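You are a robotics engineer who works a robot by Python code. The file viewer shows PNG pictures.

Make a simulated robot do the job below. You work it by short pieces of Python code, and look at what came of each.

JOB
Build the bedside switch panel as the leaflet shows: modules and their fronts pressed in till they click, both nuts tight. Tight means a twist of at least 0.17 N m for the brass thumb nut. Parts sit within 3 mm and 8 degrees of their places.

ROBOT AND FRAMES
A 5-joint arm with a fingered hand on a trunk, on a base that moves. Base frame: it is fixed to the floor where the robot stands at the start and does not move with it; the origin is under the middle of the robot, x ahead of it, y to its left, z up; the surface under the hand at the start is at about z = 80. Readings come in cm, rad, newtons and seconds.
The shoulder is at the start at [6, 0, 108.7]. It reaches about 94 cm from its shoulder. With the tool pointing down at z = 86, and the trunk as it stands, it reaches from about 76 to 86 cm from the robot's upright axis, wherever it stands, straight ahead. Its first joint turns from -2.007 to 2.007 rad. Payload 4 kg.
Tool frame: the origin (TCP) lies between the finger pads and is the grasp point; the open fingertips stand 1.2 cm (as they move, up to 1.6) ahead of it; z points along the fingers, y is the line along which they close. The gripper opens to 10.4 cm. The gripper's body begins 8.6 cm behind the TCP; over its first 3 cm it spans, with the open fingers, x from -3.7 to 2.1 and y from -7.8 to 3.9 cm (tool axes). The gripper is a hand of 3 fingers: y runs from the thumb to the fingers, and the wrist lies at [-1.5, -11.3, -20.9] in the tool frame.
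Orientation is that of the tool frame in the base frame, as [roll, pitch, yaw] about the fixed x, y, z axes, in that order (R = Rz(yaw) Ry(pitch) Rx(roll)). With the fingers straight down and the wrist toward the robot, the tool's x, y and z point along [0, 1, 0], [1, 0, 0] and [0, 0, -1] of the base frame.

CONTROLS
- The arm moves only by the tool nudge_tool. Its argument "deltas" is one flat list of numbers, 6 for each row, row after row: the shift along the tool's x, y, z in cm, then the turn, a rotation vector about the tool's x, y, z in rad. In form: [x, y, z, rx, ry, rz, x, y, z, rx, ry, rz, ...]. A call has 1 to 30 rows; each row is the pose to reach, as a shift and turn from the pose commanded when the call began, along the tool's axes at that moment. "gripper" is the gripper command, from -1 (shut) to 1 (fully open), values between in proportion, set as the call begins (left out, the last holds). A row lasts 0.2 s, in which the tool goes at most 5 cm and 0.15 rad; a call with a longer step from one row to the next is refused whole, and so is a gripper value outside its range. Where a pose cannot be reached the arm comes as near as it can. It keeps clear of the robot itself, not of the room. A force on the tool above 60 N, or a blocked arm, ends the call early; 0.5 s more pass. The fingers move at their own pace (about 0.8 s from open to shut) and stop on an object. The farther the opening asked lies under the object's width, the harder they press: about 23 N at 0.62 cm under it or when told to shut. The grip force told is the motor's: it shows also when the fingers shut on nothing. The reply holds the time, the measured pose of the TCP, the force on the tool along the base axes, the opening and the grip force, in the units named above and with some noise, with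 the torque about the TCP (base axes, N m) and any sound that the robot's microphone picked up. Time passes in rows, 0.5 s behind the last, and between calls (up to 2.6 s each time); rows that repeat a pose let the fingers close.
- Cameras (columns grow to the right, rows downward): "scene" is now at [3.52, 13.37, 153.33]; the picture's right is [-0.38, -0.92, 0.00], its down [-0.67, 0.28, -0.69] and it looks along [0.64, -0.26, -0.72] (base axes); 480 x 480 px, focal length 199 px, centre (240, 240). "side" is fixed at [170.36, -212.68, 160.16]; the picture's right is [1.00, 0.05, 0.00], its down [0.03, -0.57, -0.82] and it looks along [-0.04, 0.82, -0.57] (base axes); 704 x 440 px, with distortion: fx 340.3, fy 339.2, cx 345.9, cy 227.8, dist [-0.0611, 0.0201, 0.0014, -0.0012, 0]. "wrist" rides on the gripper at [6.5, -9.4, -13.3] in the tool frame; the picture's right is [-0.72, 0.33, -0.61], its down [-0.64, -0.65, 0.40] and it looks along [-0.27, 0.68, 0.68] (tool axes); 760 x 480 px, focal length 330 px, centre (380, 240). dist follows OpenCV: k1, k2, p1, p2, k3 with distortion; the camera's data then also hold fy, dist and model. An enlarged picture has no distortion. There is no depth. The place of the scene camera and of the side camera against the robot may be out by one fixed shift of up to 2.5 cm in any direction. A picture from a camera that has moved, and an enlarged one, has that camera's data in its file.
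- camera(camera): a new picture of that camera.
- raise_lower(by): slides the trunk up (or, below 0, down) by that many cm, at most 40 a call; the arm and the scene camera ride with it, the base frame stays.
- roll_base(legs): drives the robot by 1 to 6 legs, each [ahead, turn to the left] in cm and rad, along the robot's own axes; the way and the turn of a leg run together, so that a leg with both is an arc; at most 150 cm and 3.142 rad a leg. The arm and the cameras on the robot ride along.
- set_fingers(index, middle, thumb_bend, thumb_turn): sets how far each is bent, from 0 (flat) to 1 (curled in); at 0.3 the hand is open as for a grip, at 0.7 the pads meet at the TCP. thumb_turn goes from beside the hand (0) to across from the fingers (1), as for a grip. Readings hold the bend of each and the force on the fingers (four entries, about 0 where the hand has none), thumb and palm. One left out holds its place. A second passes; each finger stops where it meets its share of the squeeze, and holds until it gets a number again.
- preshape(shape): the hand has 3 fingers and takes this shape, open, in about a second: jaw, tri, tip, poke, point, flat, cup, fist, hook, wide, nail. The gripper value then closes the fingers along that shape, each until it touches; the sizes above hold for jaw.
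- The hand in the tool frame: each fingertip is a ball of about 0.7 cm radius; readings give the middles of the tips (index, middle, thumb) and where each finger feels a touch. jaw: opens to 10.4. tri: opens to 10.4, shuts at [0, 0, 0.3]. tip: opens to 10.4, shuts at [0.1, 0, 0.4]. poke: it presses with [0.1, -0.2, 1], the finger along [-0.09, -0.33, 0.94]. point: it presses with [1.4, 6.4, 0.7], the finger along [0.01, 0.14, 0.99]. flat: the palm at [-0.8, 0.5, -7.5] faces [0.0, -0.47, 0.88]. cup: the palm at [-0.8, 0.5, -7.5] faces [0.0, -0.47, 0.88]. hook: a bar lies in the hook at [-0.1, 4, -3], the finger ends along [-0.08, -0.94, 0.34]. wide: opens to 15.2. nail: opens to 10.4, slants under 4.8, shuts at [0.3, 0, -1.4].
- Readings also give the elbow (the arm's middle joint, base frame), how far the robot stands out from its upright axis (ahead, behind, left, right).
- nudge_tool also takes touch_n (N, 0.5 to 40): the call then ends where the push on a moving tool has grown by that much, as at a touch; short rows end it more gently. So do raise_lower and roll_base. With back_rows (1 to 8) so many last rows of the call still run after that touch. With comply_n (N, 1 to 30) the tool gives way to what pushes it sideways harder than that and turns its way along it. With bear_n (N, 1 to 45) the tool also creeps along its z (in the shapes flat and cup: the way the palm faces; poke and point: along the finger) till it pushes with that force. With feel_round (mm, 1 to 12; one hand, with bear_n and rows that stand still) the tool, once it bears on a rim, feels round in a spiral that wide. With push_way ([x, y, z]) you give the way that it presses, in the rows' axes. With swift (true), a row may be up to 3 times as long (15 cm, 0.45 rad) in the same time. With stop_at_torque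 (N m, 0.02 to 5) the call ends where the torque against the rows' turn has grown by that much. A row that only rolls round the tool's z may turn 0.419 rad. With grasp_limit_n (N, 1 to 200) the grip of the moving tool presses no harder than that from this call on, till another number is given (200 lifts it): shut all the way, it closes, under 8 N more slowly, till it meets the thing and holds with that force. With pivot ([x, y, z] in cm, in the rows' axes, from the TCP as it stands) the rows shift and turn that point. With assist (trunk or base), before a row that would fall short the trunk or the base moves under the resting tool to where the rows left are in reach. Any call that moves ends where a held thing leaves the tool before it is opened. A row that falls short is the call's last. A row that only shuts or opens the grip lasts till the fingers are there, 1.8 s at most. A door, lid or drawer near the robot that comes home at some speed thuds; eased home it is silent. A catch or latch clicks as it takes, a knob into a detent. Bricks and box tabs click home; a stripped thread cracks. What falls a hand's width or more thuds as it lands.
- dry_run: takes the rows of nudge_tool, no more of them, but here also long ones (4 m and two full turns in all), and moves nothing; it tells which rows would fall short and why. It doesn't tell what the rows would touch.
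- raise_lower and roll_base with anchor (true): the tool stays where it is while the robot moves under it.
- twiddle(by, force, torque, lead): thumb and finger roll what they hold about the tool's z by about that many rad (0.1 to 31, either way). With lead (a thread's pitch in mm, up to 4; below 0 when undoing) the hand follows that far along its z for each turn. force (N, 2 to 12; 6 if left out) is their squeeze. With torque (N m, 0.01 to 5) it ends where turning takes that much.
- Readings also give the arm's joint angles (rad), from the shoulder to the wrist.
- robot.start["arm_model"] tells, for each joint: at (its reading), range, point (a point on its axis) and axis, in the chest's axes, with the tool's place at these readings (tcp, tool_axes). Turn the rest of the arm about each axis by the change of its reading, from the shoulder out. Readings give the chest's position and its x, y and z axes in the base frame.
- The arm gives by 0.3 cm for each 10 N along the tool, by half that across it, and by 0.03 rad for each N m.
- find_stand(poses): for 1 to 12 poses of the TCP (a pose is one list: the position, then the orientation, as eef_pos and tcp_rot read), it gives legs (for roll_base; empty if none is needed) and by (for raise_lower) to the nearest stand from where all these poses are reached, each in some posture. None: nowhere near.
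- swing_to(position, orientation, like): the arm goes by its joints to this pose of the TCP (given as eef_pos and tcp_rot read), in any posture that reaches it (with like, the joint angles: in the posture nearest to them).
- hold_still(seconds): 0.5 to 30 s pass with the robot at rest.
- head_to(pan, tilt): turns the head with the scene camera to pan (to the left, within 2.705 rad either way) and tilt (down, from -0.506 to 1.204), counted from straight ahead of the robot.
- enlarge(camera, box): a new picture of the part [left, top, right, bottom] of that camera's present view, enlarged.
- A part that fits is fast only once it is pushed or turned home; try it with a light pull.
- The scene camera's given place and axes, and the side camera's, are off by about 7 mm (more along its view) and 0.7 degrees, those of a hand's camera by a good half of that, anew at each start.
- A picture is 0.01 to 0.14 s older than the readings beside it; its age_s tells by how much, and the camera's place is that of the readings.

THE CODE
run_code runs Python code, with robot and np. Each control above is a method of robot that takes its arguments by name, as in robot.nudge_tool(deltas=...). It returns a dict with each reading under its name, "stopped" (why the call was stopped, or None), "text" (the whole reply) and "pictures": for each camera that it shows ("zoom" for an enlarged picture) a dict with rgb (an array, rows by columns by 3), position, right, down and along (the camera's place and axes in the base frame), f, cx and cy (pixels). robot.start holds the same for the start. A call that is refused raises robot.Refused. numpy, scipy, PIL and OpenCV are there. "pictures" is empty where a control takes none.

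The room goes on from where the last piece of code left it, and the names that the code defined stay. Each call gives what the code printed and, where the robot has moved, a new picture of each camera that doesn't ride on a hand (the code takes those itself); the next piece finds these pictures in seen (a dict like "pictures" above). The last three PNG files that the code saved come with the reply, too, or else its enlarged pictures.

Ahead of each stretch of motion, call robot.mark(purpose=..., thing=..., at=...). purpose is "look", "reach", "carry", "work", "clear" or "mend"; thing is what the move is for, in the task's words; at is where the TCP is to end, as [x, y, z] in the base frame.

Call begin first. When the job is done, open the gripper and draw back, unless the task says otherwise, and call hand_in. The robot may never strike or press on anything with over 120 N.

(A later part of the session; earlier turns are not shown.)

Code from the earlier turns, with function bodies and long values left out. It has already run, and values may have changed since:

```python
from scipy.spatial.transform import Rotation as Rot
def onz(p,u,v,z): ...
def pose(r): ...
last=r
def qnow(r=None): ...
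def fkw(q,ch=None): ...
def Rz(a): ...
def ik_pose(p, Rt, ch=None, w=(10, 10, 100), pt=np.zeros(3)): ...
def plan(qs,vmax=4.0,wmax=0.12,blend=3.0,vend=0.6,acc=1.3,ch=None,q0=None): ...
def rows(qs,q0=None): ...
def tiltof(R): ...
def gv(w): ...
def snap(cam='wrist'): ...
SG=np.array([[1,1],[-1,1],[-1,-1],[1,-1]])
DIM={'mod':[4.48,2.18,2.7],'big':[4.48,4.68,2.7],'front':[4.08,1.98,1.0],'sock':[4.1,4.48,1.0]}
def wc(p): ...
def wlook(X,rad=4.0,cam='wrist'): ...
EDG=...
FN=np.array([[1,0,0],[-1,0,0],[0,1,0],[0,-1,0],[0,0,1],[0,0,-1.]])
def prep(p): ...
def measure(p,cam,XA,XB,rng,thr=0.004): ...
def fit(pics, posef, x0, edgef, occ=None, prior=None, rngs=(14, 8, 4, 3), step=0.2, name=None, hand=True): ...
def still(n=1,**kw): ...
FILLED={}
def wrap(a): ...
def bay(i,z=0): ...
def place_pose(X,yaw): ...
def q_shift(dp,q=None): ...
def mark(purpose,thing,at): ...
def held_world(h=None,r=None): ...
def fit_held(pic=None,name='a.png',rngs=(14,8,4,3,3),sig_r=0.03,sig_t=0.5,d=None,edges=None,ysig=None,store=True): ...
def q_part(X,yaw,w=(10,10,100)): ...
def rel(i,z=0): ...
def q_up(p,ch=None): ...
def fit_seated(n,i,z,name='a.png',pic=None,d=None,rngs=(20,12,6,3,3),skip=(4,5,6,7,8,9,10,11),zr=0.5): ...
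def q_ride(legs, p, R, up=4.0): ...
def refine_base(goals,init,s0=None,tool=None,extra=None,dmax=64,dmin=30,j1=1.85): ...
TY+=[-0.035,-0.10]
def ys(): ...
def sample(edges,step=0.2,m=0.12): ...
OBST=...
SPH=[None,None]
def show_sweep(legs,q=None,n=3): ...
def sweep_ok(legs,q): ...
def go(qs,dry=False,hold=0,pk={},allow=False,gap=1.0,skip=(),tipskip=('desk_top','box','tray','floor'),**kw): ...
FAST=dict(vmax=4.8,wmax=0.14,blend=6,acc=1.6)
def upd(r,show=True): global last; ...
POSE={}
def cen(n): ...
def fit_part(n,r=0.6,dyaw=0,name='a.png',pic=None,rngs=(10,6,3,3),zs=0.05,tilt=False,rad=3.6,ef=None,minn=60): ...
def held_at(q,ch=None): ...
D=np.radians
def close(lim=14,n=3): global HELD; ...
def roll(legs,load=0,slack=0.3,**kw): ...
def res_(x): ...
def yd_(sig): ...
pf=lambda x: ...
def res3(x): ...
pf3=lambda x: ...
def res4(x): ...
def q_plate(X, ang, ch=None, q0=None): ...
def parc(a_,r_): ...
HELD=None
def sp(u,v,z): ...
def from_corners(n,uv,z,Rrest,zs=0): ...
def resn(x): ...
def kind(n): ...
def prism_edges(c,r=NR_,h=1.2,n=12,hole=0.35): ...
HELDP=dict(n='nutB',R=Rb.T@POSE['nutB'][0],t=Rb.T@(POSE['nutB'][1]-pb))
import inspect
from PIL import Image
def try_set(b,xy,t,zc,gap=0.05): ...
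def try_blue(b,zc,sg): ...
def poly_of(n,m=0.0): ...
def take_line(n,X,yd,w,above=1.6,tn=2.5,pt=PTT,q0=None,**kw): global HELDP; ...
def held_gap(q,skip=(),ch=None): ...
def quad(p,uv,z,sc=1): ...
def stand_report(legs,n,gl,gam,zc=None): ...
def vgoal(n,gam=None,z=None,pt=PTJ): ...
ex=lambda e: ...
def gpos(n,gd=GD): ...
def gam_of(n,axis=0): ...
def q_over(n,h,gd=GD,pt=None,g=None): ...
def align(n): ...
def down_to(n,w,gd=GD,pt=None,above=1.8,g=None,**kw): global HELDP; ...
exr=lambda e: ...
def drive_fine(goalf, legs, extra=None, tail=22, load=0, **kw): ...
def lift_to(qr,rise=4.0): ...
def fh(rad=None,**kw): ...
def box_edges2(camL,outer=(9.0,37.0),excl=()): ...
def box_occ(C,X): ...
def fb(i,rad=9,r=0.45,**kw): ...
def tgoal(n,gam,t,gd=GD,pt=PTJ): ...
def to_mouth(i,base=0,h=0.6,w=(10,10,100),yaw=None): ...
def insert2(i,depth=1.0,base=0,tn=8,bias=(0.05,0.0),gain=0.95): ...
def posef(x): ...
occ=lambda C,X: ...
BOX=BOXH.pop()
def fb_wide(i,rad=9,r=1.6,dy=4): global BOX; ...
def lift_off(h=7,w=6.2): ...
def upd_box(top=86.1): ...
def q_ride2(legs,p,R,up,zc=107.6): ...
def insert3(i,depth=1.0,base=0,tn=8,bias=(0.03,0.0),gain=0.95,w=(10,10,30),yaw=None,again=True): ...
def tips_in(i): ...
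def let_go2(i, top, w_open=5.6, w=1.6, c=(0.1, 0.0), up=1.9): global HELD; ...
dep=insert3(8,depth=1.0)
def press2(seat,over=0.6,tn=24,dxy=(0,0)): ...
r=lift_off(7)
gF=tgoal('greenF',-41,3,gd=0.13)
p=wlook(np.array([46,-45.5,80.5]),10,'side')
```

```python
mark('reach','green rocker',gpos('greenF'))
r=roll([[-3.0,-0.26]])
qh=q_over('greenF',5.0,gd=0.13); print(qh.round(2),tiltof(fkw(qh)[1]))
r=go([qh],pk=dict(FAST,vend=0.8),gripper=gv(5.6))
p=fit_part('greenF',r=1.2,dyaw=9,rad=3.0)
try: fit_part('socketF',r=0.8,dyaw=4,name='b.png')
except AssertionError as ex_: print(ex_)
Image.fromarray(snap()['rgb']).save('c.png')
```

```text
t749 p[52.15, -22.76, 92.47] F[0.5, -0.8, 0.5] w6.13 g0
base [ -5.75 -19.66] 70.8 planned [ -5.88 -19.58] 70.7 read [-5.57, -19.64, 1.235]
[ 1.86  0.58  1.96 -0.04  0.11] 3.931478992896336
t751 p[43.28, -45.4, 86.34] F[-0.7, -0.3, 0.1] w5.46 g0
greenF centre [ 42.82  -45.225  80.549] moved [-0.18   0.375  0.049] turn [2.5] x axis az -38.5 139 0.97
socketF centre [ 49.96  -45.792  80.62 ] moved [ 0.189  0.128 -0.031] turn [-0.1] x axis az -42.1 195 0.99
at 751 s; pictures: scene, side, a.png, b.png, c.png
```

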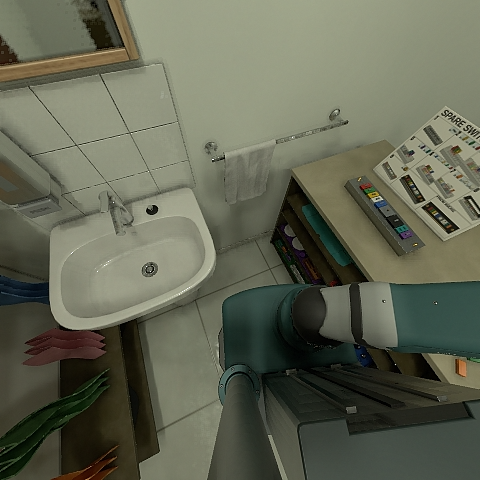

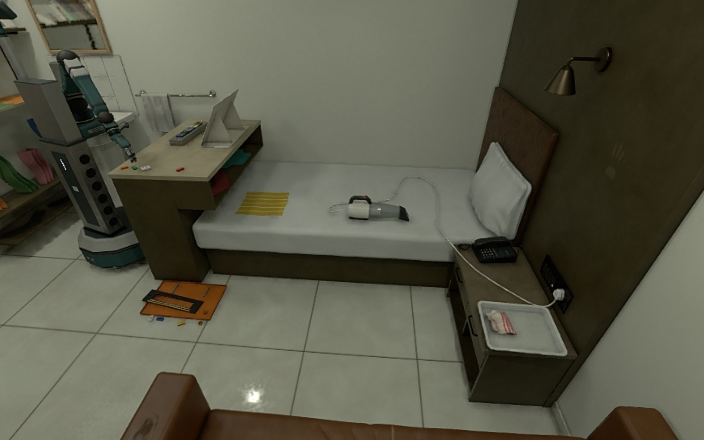

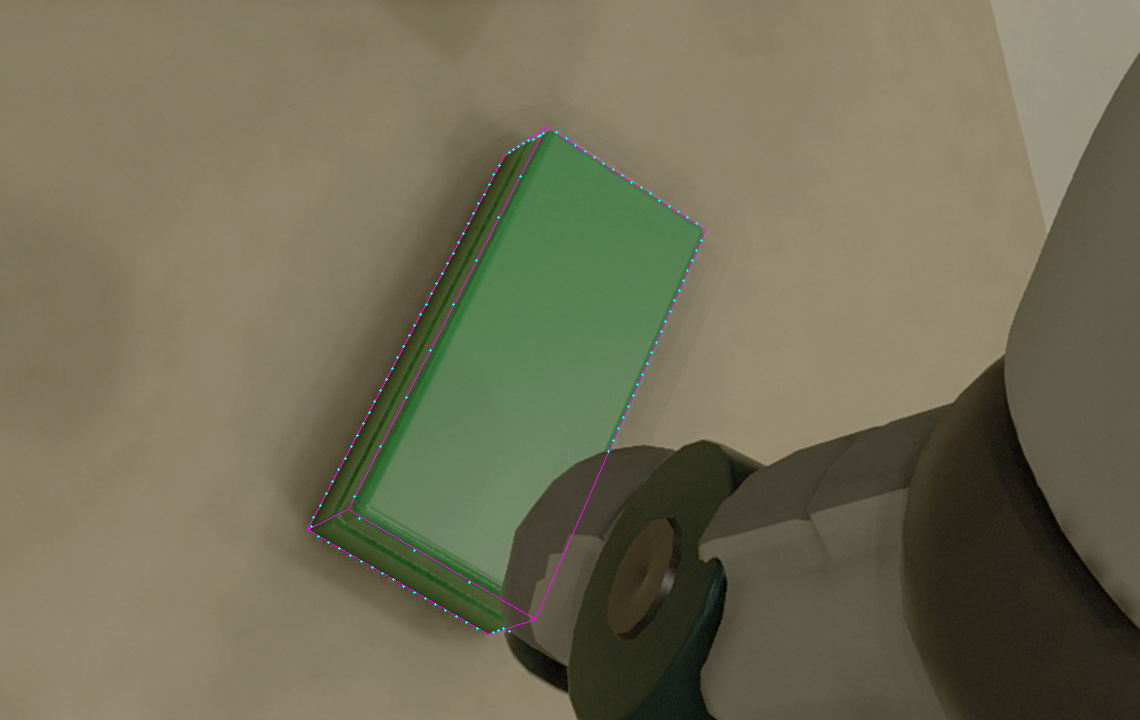

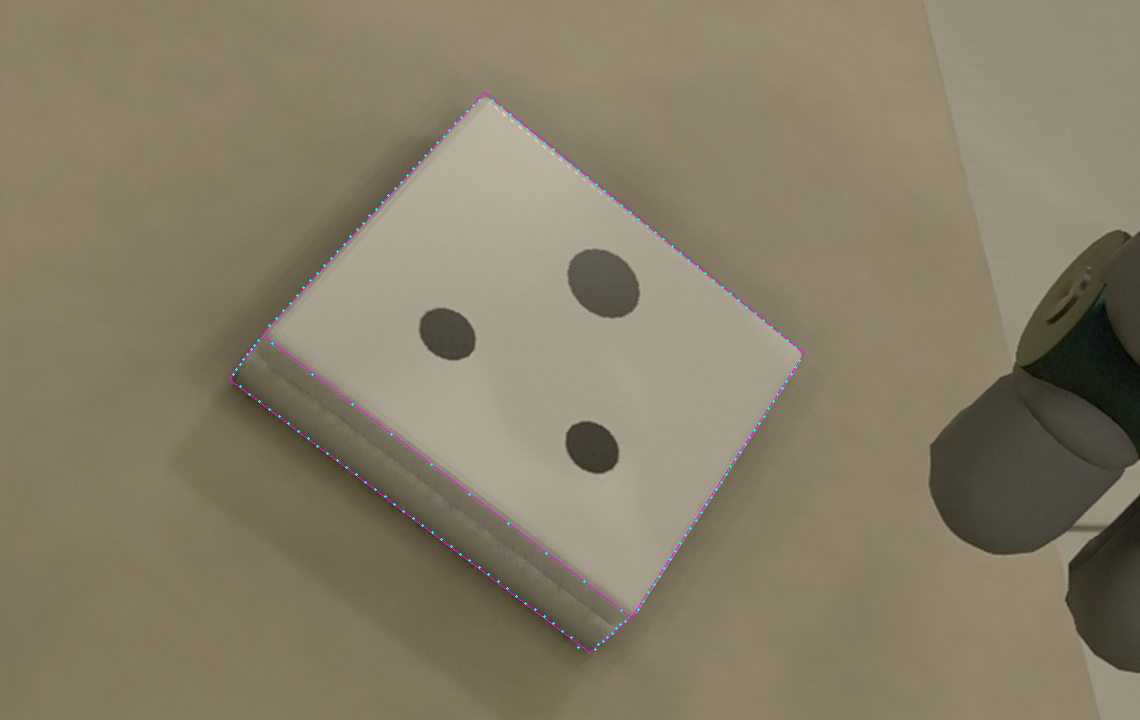

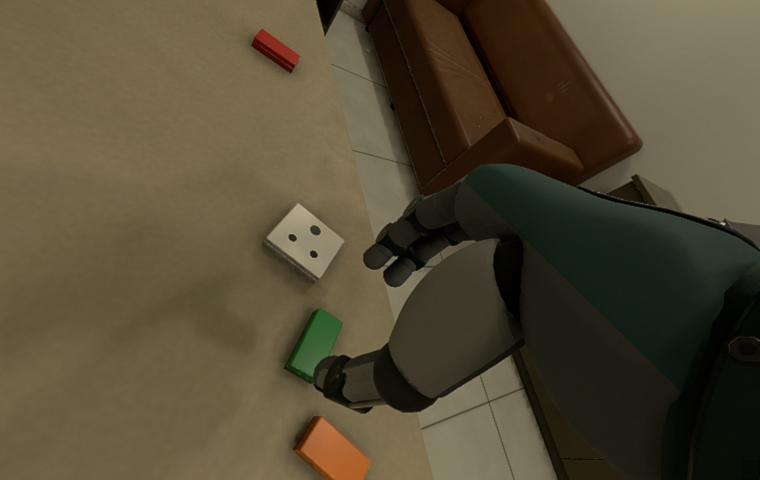

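```python
def down_touch(n,w,gd=0.2,tn=2.0,pt=None,above=1.3,g=None,**kw):
    global HELDP
    qa=q_over(n,above,gd,pt,g); qb=q_over(n,0,gd,pt,g); p,R=fkw(qb); print('tilt %.1f'%tiltof(R)); OBST.pop(n,None)
    r=go([qa,qb],gripper=gv(w),pk=dict(vmax=1.2,vend=0.1,acc=0.22,blend=0.8),touch_n=tn,**kw); pm=pose(r)[0]; print('   miss',(pm-p).round(2),r['fingertips'])
    HELDP=dict(n=n,R=R.T@POSE[n][0],t=R.T@(POSE[n][1]-np.r_[p[:2],pm[2]])); return r
align('greenF'); OBST['staged']=(poly_of('socketF'),80,81.05)
r=down_touch('greenF',5.1,gap=0.0,tipskip=('desk_top','staged','orangeF'))
p=wlook(cen('greenF'),4.0); Image.fromarray(p['rgb']).resize((1140,720)).save('c.png')
```

```text
tilt 2.2
t754 p[42.86, -45.05, 81.36] F[-0.7, -0.5, 0.2] w5.04 g0 touch: [None, [-1.42, 3.1, 1.2], None]
   miss [-0.13  0.04  0.14] [[0.59, 3.36, 0.45], [-1.11, 3.28, 0.39], [0.0, -3.36, 0.26]]
at 754 s; pictures: scene, side, c.png
```

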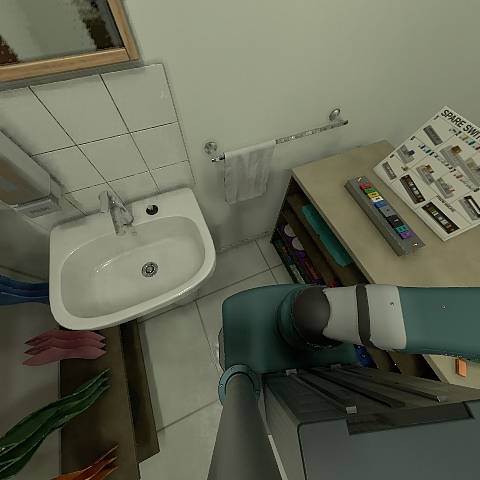

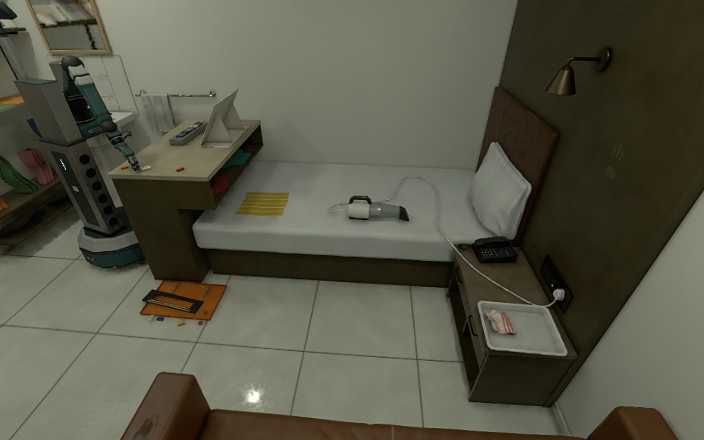

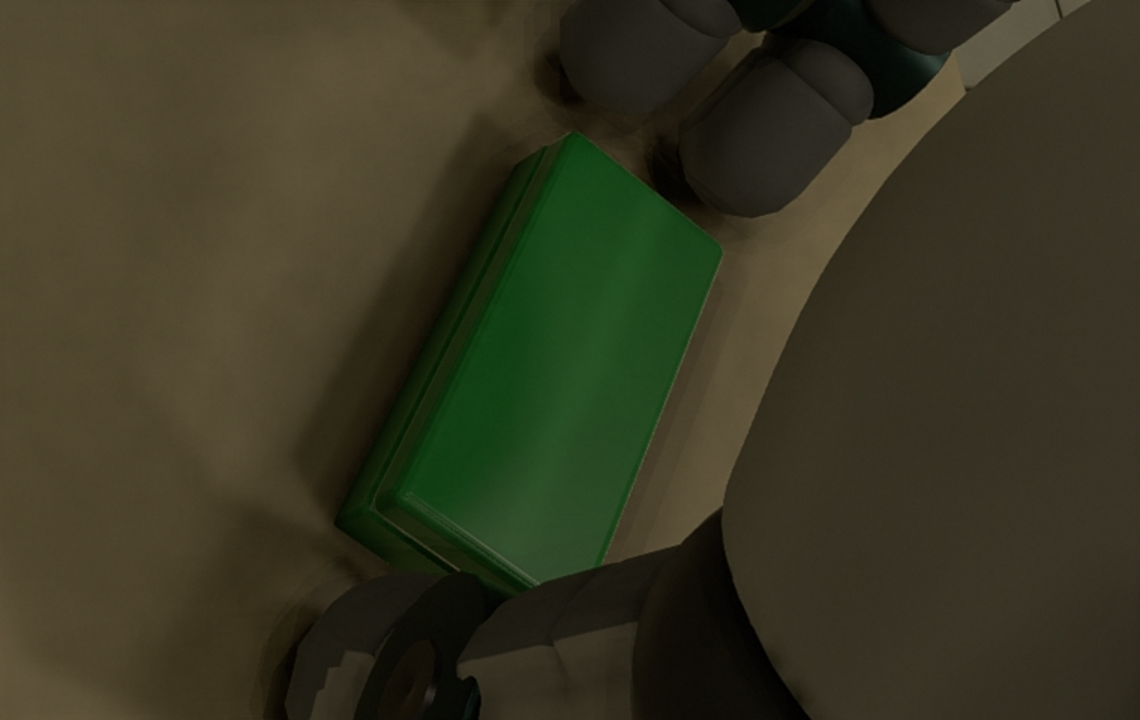

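```python
r=close(12,n=2); POSE.pop('greenF')
assert 3.3<r['width']<4.2
r=go([q_shift([0,0,0.8]),q_shift([0,0,3])],pk=dict(vmax=1.5,vend=1.2,acc=0.4),gap=-1); print(r['finger forces'])
pic,Rh,th=fh(rad=3.2,sig_r=0.15); print(Rh,th)
```

```text
t755 p[42.88, -45.07, 81.3] F[0.12, -0.3, 1.11] w3.60 g12 touch: [[0.65, 2.03, 0.4], [-1.26, 2.12, 0.76], [-0.04, -2.1, 0.35]]
   forces [6.8, 5.4, 0.0, 0.0, 10.2, 0.0] [[0.68, 2.29, 0.48], [-1.06, 2.51, 0.44], [0.01, -2.64, 0.32]]
t756 p[42.75, -44.98, 84.09] F[0.1, 0.6, -0.1] w3.44 g12 touch: [[0.62, 1.98, 0.35], [-1.09, 2.0, 0.45], [0.0, -2.19, 0.3]]
[7.1, 3.8, 0.0, 0.0, 11.2, 0.0]
held: grip pt [-0.096 -0.188  0.489] change [ 0.141 -0.138 -0.314] [ 3.874 -7.316  0.556] 112 0.95
[[-0.014  0.986  0.164]
 [ 0.998  0.003  0.068]
 [ 0.067  0.165 -0.984]] [-0.178 -0.222  0.981]
at 756 s; pictures: scene, side, a.png
```

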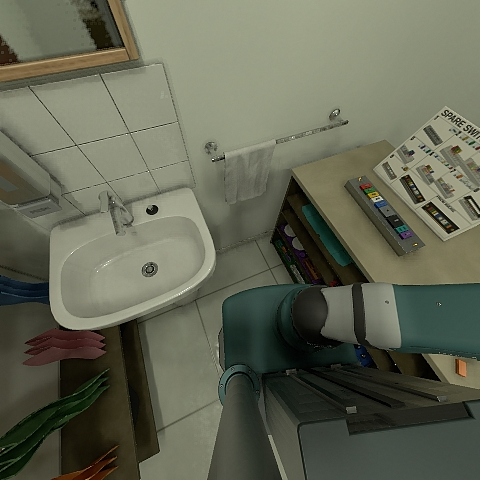

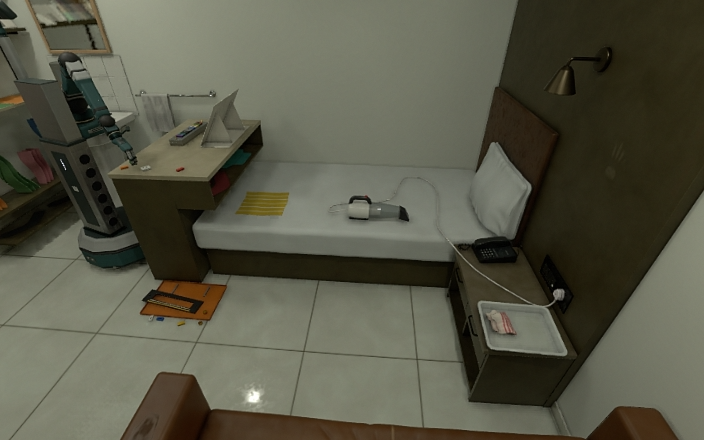

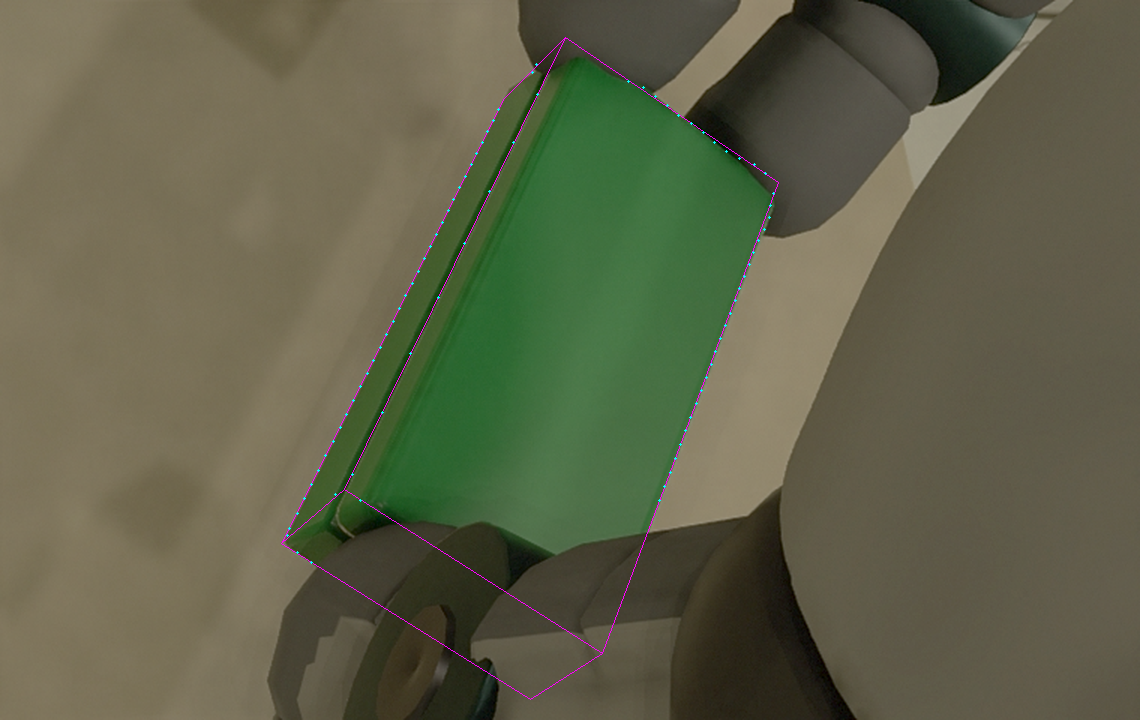

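```python
HELD=dict(HELDP); Rw,tw=held_world()
a=wlook(tw+Rw@np.array([-1.6,0.7,0.5]),1.2); b=wlook(tw+Rw@np.array([1.7,0.3,0.7]),1.2)
def gm(im,g=0.65): return np.clip((im/255.)**g*255*1.1,0,255).astype(np.uint8)
Image.fromarray(np.vstack([gm(a['rgb']),gm(b['rgb'])])).resize((1140,1440)).save('a.png')
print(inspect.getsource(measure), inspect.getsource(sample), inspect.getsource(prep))
```

```text
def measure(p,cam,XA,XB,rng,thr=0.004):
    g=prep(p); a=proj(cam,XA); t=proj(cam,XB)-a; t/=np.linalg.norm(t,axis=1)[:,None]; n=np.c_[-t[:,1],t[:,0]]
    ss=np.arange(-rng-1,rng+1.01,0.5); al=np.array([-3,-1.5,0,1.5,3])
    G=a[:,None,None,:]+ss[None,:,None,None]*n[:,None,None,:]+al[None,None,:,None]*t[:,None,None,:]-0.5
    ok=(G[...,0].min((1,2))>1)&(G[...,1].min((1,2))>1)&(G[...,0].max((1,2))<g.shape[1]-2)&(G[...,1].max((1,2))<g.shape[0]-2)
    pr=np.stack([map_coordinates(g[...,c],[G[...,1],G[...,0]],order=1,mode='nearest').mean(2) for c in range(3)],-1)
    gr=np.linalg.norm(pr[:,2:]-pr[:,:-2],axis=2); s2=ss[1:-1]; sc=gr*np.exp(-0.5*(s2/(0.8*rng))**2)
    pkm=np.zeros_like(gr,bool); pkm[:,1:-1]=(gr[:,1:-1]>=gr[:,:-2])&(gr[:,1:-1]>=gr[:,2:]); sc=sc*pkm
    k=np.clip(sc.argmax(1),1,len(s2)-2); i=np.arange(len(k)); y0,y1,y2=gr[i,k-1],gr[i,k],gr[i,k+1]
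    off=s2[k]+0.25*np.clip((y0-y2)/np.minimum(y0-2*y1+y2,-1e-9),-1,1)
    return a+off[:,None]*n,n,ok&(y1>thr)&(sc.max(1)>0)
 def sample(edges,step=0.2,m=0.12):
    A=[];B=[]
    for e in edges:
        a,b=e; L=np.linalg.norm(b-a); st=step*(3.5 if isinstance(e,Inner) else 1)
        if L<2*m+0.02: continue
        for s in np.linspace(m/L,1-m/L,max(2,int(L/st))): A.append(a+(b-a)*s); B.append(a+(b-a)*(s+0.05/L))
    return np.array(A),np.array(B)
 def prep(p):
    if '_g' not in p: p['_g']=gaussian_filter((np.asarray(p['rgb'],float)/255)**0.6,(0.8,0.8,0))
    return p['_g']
at 756 s; pictures: a.png
```

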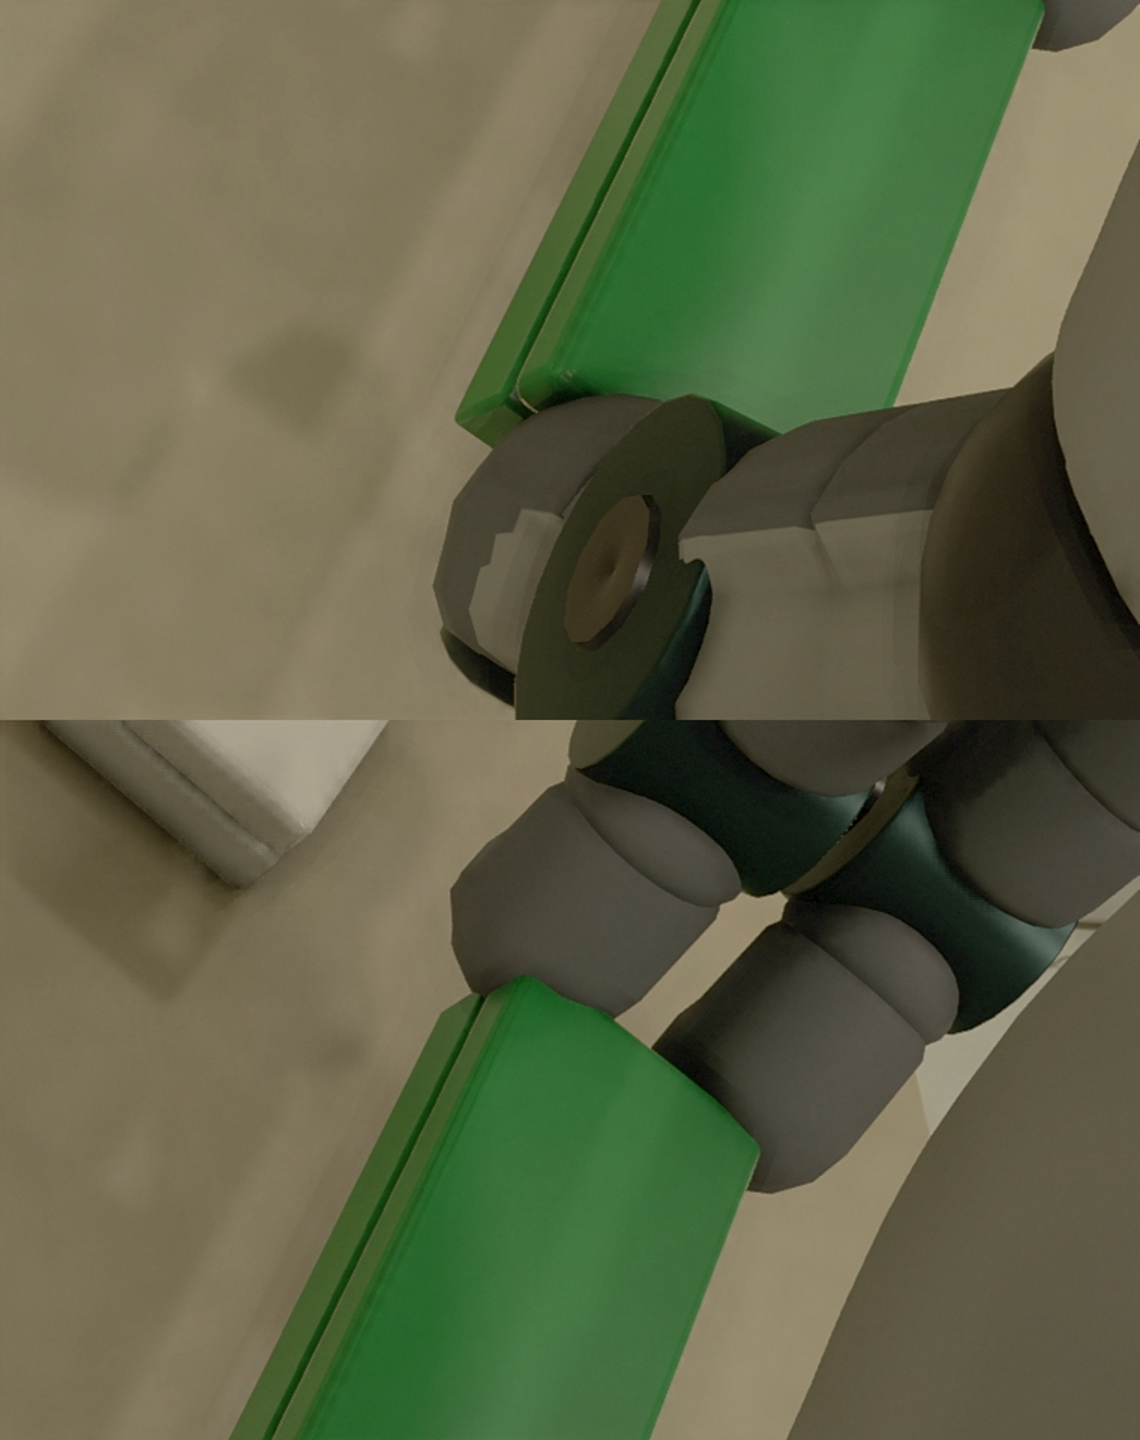

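```python
def front_edges(d,camL,z0=0,c=(0,0),top_only=False):
    # outline of a two-slab front; the top slab's rounding is allowed for
    l=SG*np.array(d[:2])/2; s=np.sign(l); C=np.r_[np.c_[l-s*0.03+c,np.full(4,z0+d[2]-0.03)],np.c_[l-s*0.012+c,np.full(4,z0+0.012)]]; out=[]
    for k,(i,j,f1,f2) in enumerate(EDG):
        v=camL-(C[i]+C[j])/2; v/=np.linalg.norm(v); a,b=FN[f1]@v,FN[f2]@v
        if top_only and max(i,j)>3: continue
        if max(a,b)>0.05 and min(a,b)<-0.02: out.append((C[i],C[j]))
    return out
def ff(sig_r=0.02,sig_t=0.15,rad=3.2,**kw):
    Rw,tw=held_world(); d=DIM[kind(HELD['n'])]; pic=wlook(tw+Rw[:,2]*0.5,rad if d[1]<4 else 4.2)
    return fit_held(pic=pic,ysig=ys(),sig_r=sig_r,sig_t=sig_t,edges=lambda c:front_edges(d,c),**kw)
print(HELDP['t'],ys(),TY[-8:])
for k in range(2):
    HELD=dict(HELDP); pic,Rh,th=ff(rad=3.0+0.3*k); print(th,np.degrees(Rot.from_matrix(Rh@HELDP['R'].T).as_rotvec()))
```

```text
[-0.256 -0.05   1.302] (-0.05624999999999997, np.float64(0.12727922061357855)) [np.float64(-0.012499999999999956), np.float64(-0.09999999999999998)]
held: grip pt [-0.057 -0.29   0.348] change [ 0.18  -0.24  -0.454] [ 1.636 -0.135 -0.086] 100 0.74
[-0.077 -0.304  0.848] [ 1.636 -0.135 -0.086]
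held: grip pt [-0.061 -0.283  0.358] change [ 0.176 -0.233 -0.445] [ 1.534  0.007 -0.175] 100 0.72
[-0.08  -0.297  0.857] [ 1.534  0.007 -0.175]
at 756 s; pictures: a.png
```

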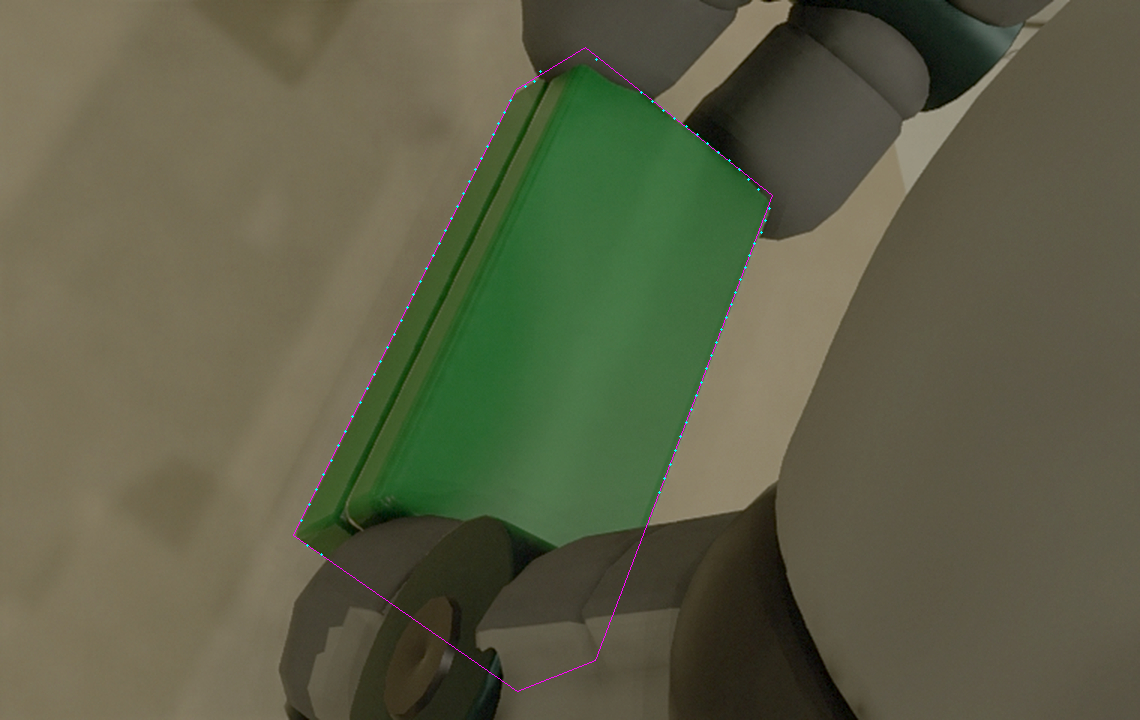

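```python
R_,th0=HELDP['R'],np.array([-0.2,-0.08,1.18])
pic=wlook(held_world()[1]+[0,0,0.5],3.2); pp,RR=pose(pic['read']); cam=wc(pic)
best=[]
for L in (4.04,4.08,4.12,4.16):
  for W_ in (1.98,2.0,2.02,2.04,2.06):
    d=[L,W_,1.0]
    def posef(x): return RR@Rot.from_rotvec(x[3:6]).as_matrix()@R_,pp+RR@(th0+x[:3])
    x,info=fit([(pic,cam)],posef,np.zeros(6),lambda c:front_edges(d,c),prior=lambda x:np.r_[x[0]/0.5,np.repeat(x[1]/0.02,30),x[2]/0.5,np.repeat(x[3:5]/0.02,4),x[5]/0.05],rngs=(10,6,4,3),step=0.1)
    print(L,W_,(th0+x[:3]).round(2),np.degrees(x[3:]).round(1),info['n'],info['inl'])
```

```text
4.04 1.98 [-0.19 -0.08  1.16] [-2.9  0.2 -1.9] 130 0.83
4.04 2.0 [-0.2  -0.08  1.16] [-3.1  0.6 -1.9] 130 0.8
4.04 2.02 [-0.2  -0.08  1.12] [ 0.3  0.3 -0.7] 124 0.95
4.04 2.04 [-0.23 -0.08  1.17] [-2.2 -0.8 -1.8] 129 0.93
4.04 2.06 [-0.26 -0.08  1.15] [-0.6 -6.5 -1.1] 129 0.91
4.08 1.98 [-0.22 -0.08  1.18] [-2.2  0.3 -0.7] 118 0.77
4.08 2.0 [-0.21 -0.08  1.17] [-1.7  0.7 -1.4] 127 0.82
4.08 2.02 [-0.21 -0.08  1.14] [ 0.4  0.5 -0.6] 125 0.95
4.08 2.04 [-0.23 -0.08  1.18] [-1.2 -0.2 -1.3] 126 0.98
4.08 2.06 [-0.27 -0.08  1.17] [ 0.  -5.7 -0.8] 127 0.93
4.12 1.98 [-0.23 -0.08  1.19] [-1.   0.1  0. ] 115 0.8
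4.12 2.0 [-0.21 -0.08  1.18] [-0.6  0.5 -0.9] 125 0.78
4.12 2.02 [-0.22 -0.08  1.18] [-0.4  0.5 -0.9] 126 0.95
4.12 2.04 [-0.23 -0.08  1.19] [-0.3 -0.2 -1. ] 125 0.98
4.12 2.06 [-0.24 -0.08  1.19] [-0.2 -0.4 -1. ] 125 0.98
4.16 1.98 [-0.24 -0.08  1.2 ] [-0.1  0.1  0.5] 114 0.81
4.16 2.0 [-0.21 -0.08  1.19] [ 0.3  0.7 -0.6] 126 0.79
4.16 2.02 [-0.22 -0.08  1.19] [ 0.3  0.8 -0.6] 126 0.96
4.16 2.04 [-0.24 -0.08  1.2 ] [ 0.5  0.1 -0.6] 126 0.98
4.16 2.06 [-0.25 -0.08  1.21] [ 0.6 -0.2 -0.7] 127 0.98
at 756 s; pictures: 1212_zoom.png
```

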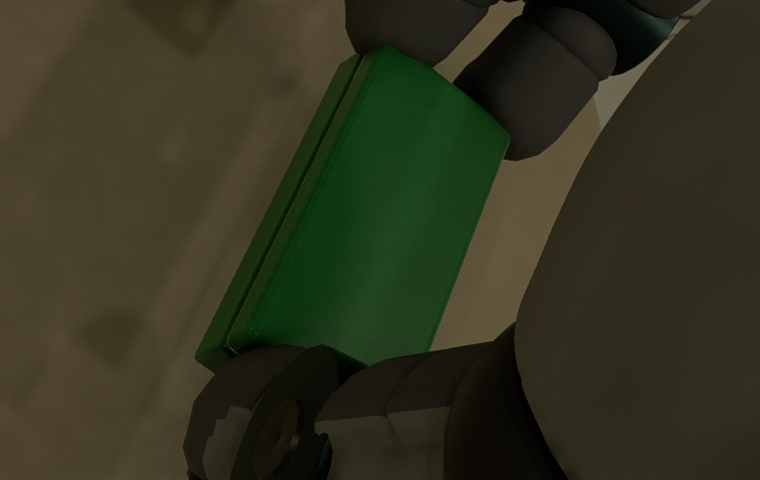

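```python
FD=dict(front=[4.13,2.04,1.0],sock=[4.13,4.54,1.0])
def ff(sig_r=0.015,sig_t=0.3,rad=3.2,y=None,**kw):
    Rw,tw=held_world(); d=FD[kind(HELD['n'])]; pic=wlook(tw+Rw[:,2]*0.5,rad if d[1]<4 else 4.2)
    y=0.5*(ys()[0]-0.09) if y is None else y
    return fit_held(pic=pic,d=d,ysig=(y,0.03),sig_r=sig_r,sig_t=sig_t,edges=lambda c:front_edges(d,c),rngs=(10,6,4,3),**kw)
HELD=dict(HELDP); HELD['t']=np.array([-0.23,-0.08,1.19]); pic,Rh,th=ff(); print(th,Rh)
upd_box(86.2)
g=place_pose(bay(1,1.0),BOX[2])
SPH[1]=None; legs=refine_base([(*g,0)],[[35,0.2]],extra=lambda e:5*abs(wrap(e[2]-D(78))))
qr=q_ride(legs,*g,up=5.0); print(qr.round(2),sweep_ok(legs,qr)); show_sweep(legs,qr,3)
```

```text
held: grip pt [-0.218 -0.074  0.699] change [-0.007  0.006  0.008] [-0.194 -0.074 -0.857] 96 0.99
[-0.238 -0.072  1.198] [[ 0.015  0.999  0.039]
 [ 1.    -0.015 -0.004]
 [-0.003  0.039 -0.999]]
legs [[32.56, 0.1753]] cost 33 viol -0.000 end [ 2.1 12. ] 81 [(0.0, 38.9, 83)]
[ 1.45  0.34  2.17 -0.    0.07] True
  base   -5.9  -19.5   71  tool   45.5  -22.9 (9.9, 'desk_top', 'middle')
  base   -2.6   -9.1   74  tool   48.9   -9.5 (3.7, 'box', 'middle')
  base    0.0    1.4   77  tool   51.5    4.0 (3.7, 'box', 'middle')
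  base    2.1   12.0   81  tool   53.3   17.7 (3.7, 'box', 'middle')
at 756 s; pictures: a.png
```

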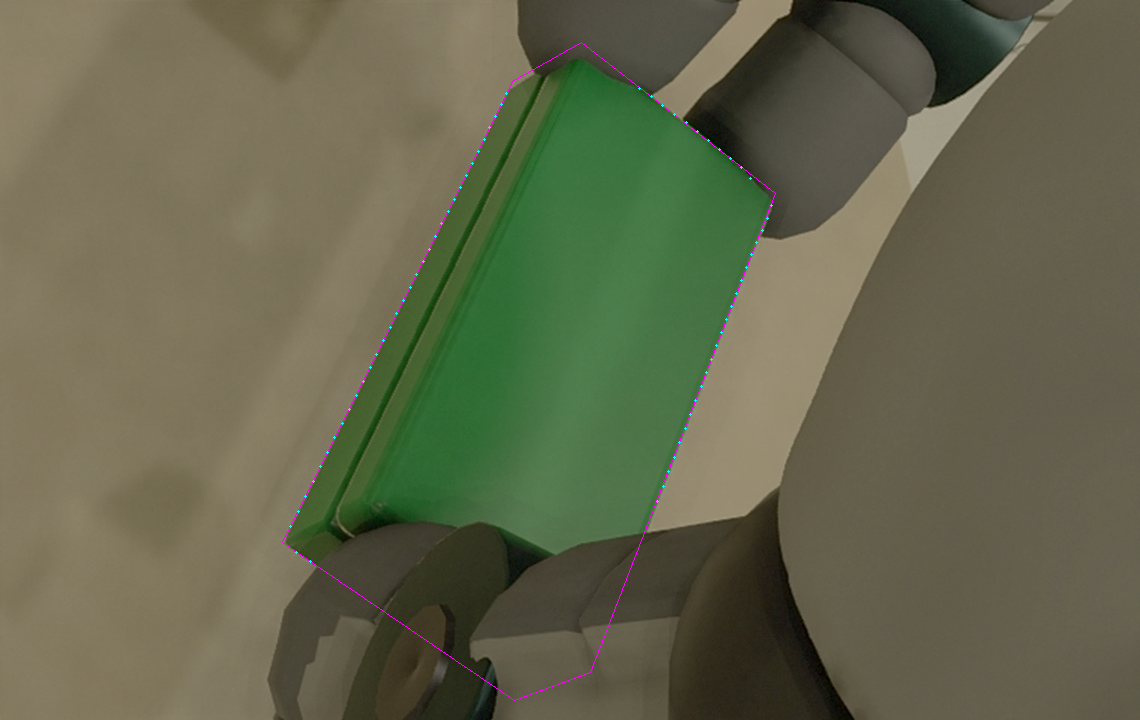

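```python
mark('carry','green rocker',bay(1,2.3))
r=go([q_shift([0,0,2.5]),qr],pk=dict(FAST,vend=0.8,blend=3)); assert r['width']>3 and np.linalg.norm(pose(r)[0]-fkw(qr)[0])<1.5
pic,Rh,th=ff()
drive_fine(lambda:place_pose(bay(1,1.0),BOX[2]),legs)
pic,Rh,th=ff(); pic,x=fb(1,rad=9,r=0.8); print(q_part(bay(1,2.1),BOX[2])[1])
```

```text
t758 p[45.7, -22.96, 91.24] F[-0.1, 0.5, -1.0] w3.51 g12 touch: [[0.55, 1.94, 0.36], [-1.08, 1.94, 0.4], [0.13, -2.01, 0.32]]
held: grip pt [-0.178 -0.068  0.666] change [ 0.041  0.007 -0.033] [ 0.583 -0.032  0.722] 96 0.99
legs [[31.99, 0.1762]] cost 32 viol 0.000 end [ 2.1 11.4] 81 [(0.0, 38.7, 82)]
t761 p[53.33, 17.36, 91.3] F[-0.1, 0.6, -0.2] w3.60 g12 touch: [[0.65, 1.87, 0.42], [-1.01, 1.89, 0.36], [0.12, -2.22, 0.29]]
base [ 2.05 11.5 ] 81.0 planned [ 2.06 11.39] 80.9 read [2.13, 11.32, 1.412]
line error -0.16 deg
held: grip pt [-0.182 -0.084  0.66 ] change [-0.004 -0.016 -0.006] [-0.157  0.118  0.098] 96 0.98
bay 2 [53.384 17.528 84.054] change [0.155 0.042 0.085] [-0.093  0.624 -0.196] 305 0.98 yaw -4.66
[ 0.112 -0.003  0.001]
at 761 s; pictures: scene, side, a.png, b.png
```

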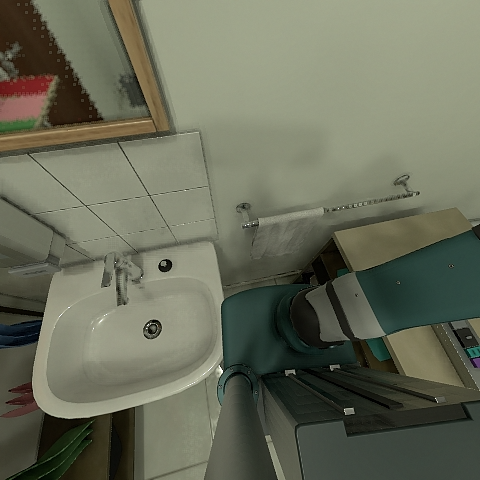

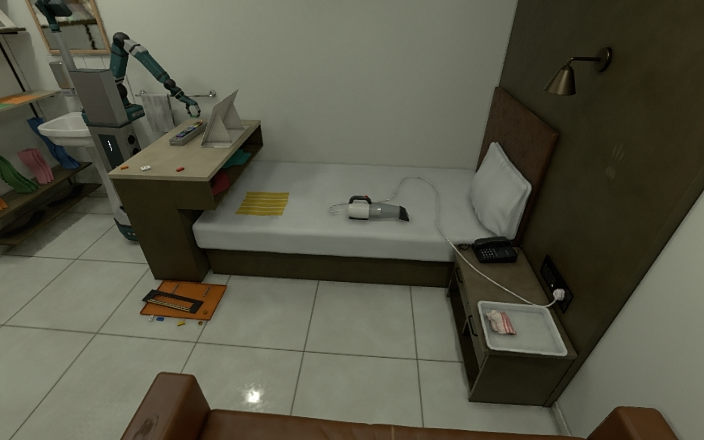

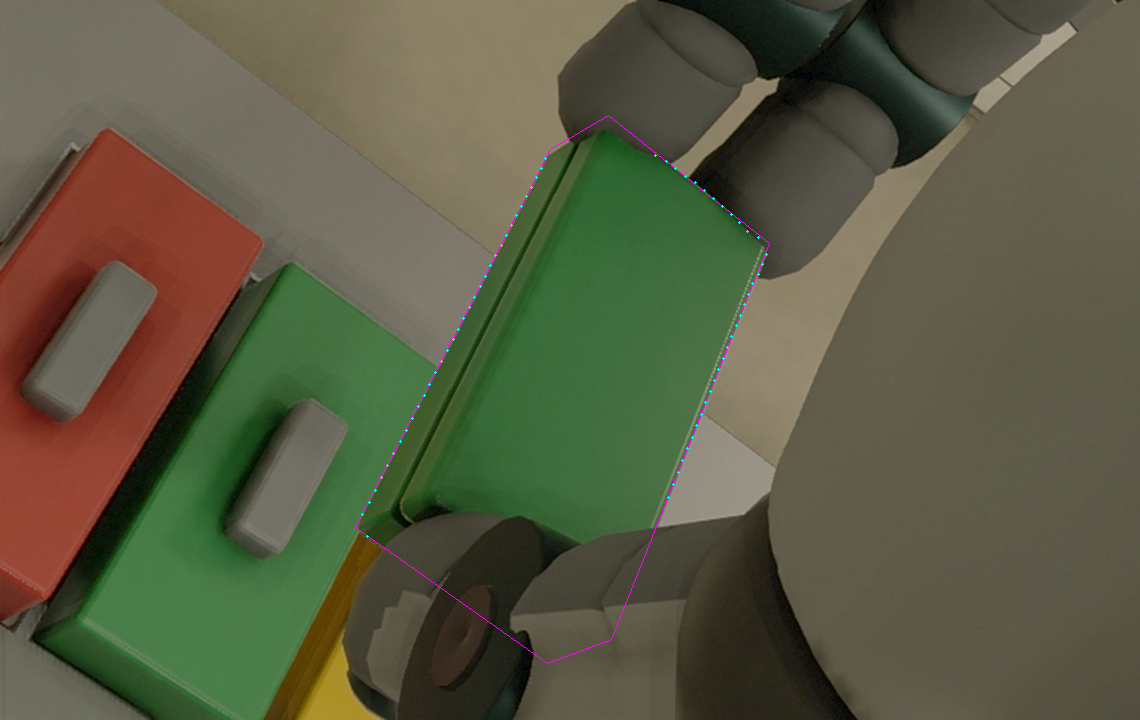

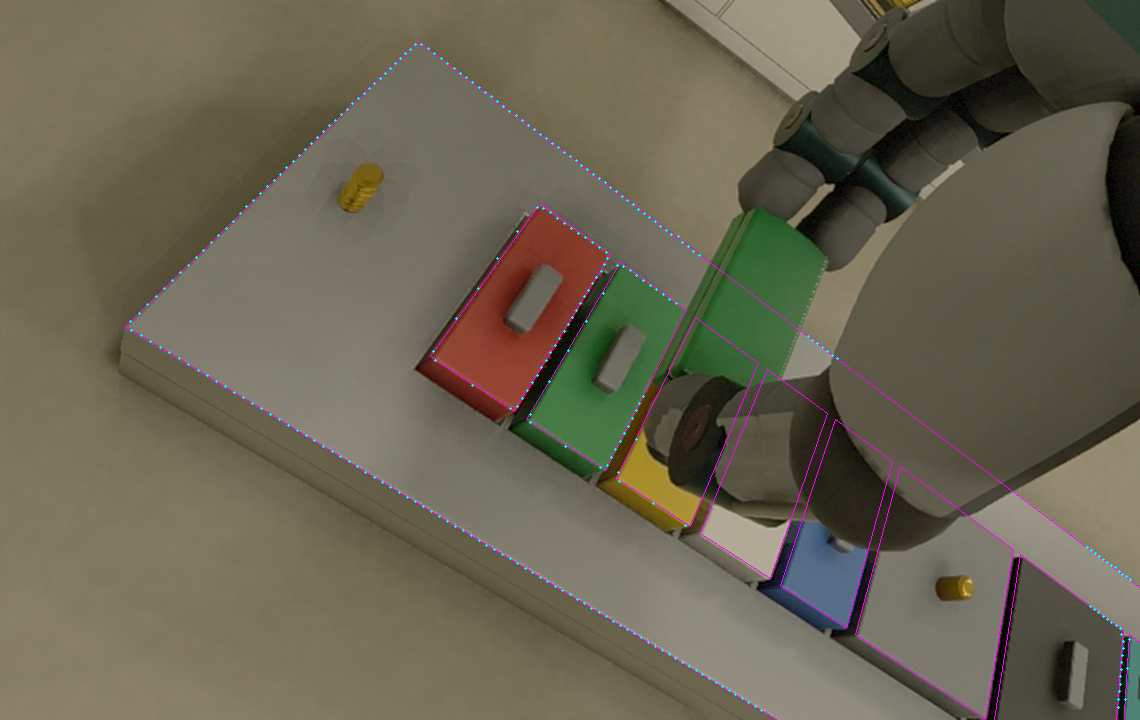

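```python
cb=wc(pic); Rb=Rz(BOX[2]); O=np.r_[BOX[:2],BOX[3]]
print('stud foot',Rb.T@(onz(cb,352/1.5,200/1.5,BOX[3])-O)); print([ (h,(Rb.T@(onz(cb,371/1.5,175/1.5,BOX[3]+h)-O)).round(2)) for h in (1.6,1.9,2.2)])
print([ (h,(Rb.T@(onz(cb,537/1.5,295/1.5,BOX[3]+h)-bay(0))).round(2)) for h in (1.3,1.45,1.6)])
r=to_mouth(1,base=1.0,h=0.9)
pic,Rh,th=ff(); pic,x=fb(1,rad=7); print(rel(1,1.0))
```

```text
stud foot [ 0.036 17.035  0.   ]
[(1.6, array([ 0.05, 17.  ,  1.6 ])), (1.9, array([-0.09, 16.98,  1.9 ])), (2.2, array([-0.23, 16.96,  2.2 ]))]
[(1.3, array([ 0.12, -0.02,  1.3 ])), (1.45, array([0.05, 0.01, 1.45])), (1.6, array([-0.02,  0.03,  1.6 ]))]
orientation error [ 0.111 -0.003  0.001]
t762 p[53.4, 17.64, 87.01] F[-0.4, 0.0, -0.7] w3.60 g12 touch: [[0.59, 1.9, 0.42], [-0.98, 1.94, 0.37], [0.16, -2.18, 0.28]]
held: grip pt [-0.179 -0.091  0.658] change [ 0.003 -0.007 -0.002] [-0.067  0.346  0.07 ] 96 0.93
bay 2 [53.33  17.542 83.921] change [-0.054  0.014 -0.133] [-0.04   0.539  0.048] 242 0.97 yaw -4.61
(array([-0.024, -0.045,  0.924]), array([ 0.481, -0.154, -0.054]))
at 762 s; pictures: scene, side, a.png, b.png
```

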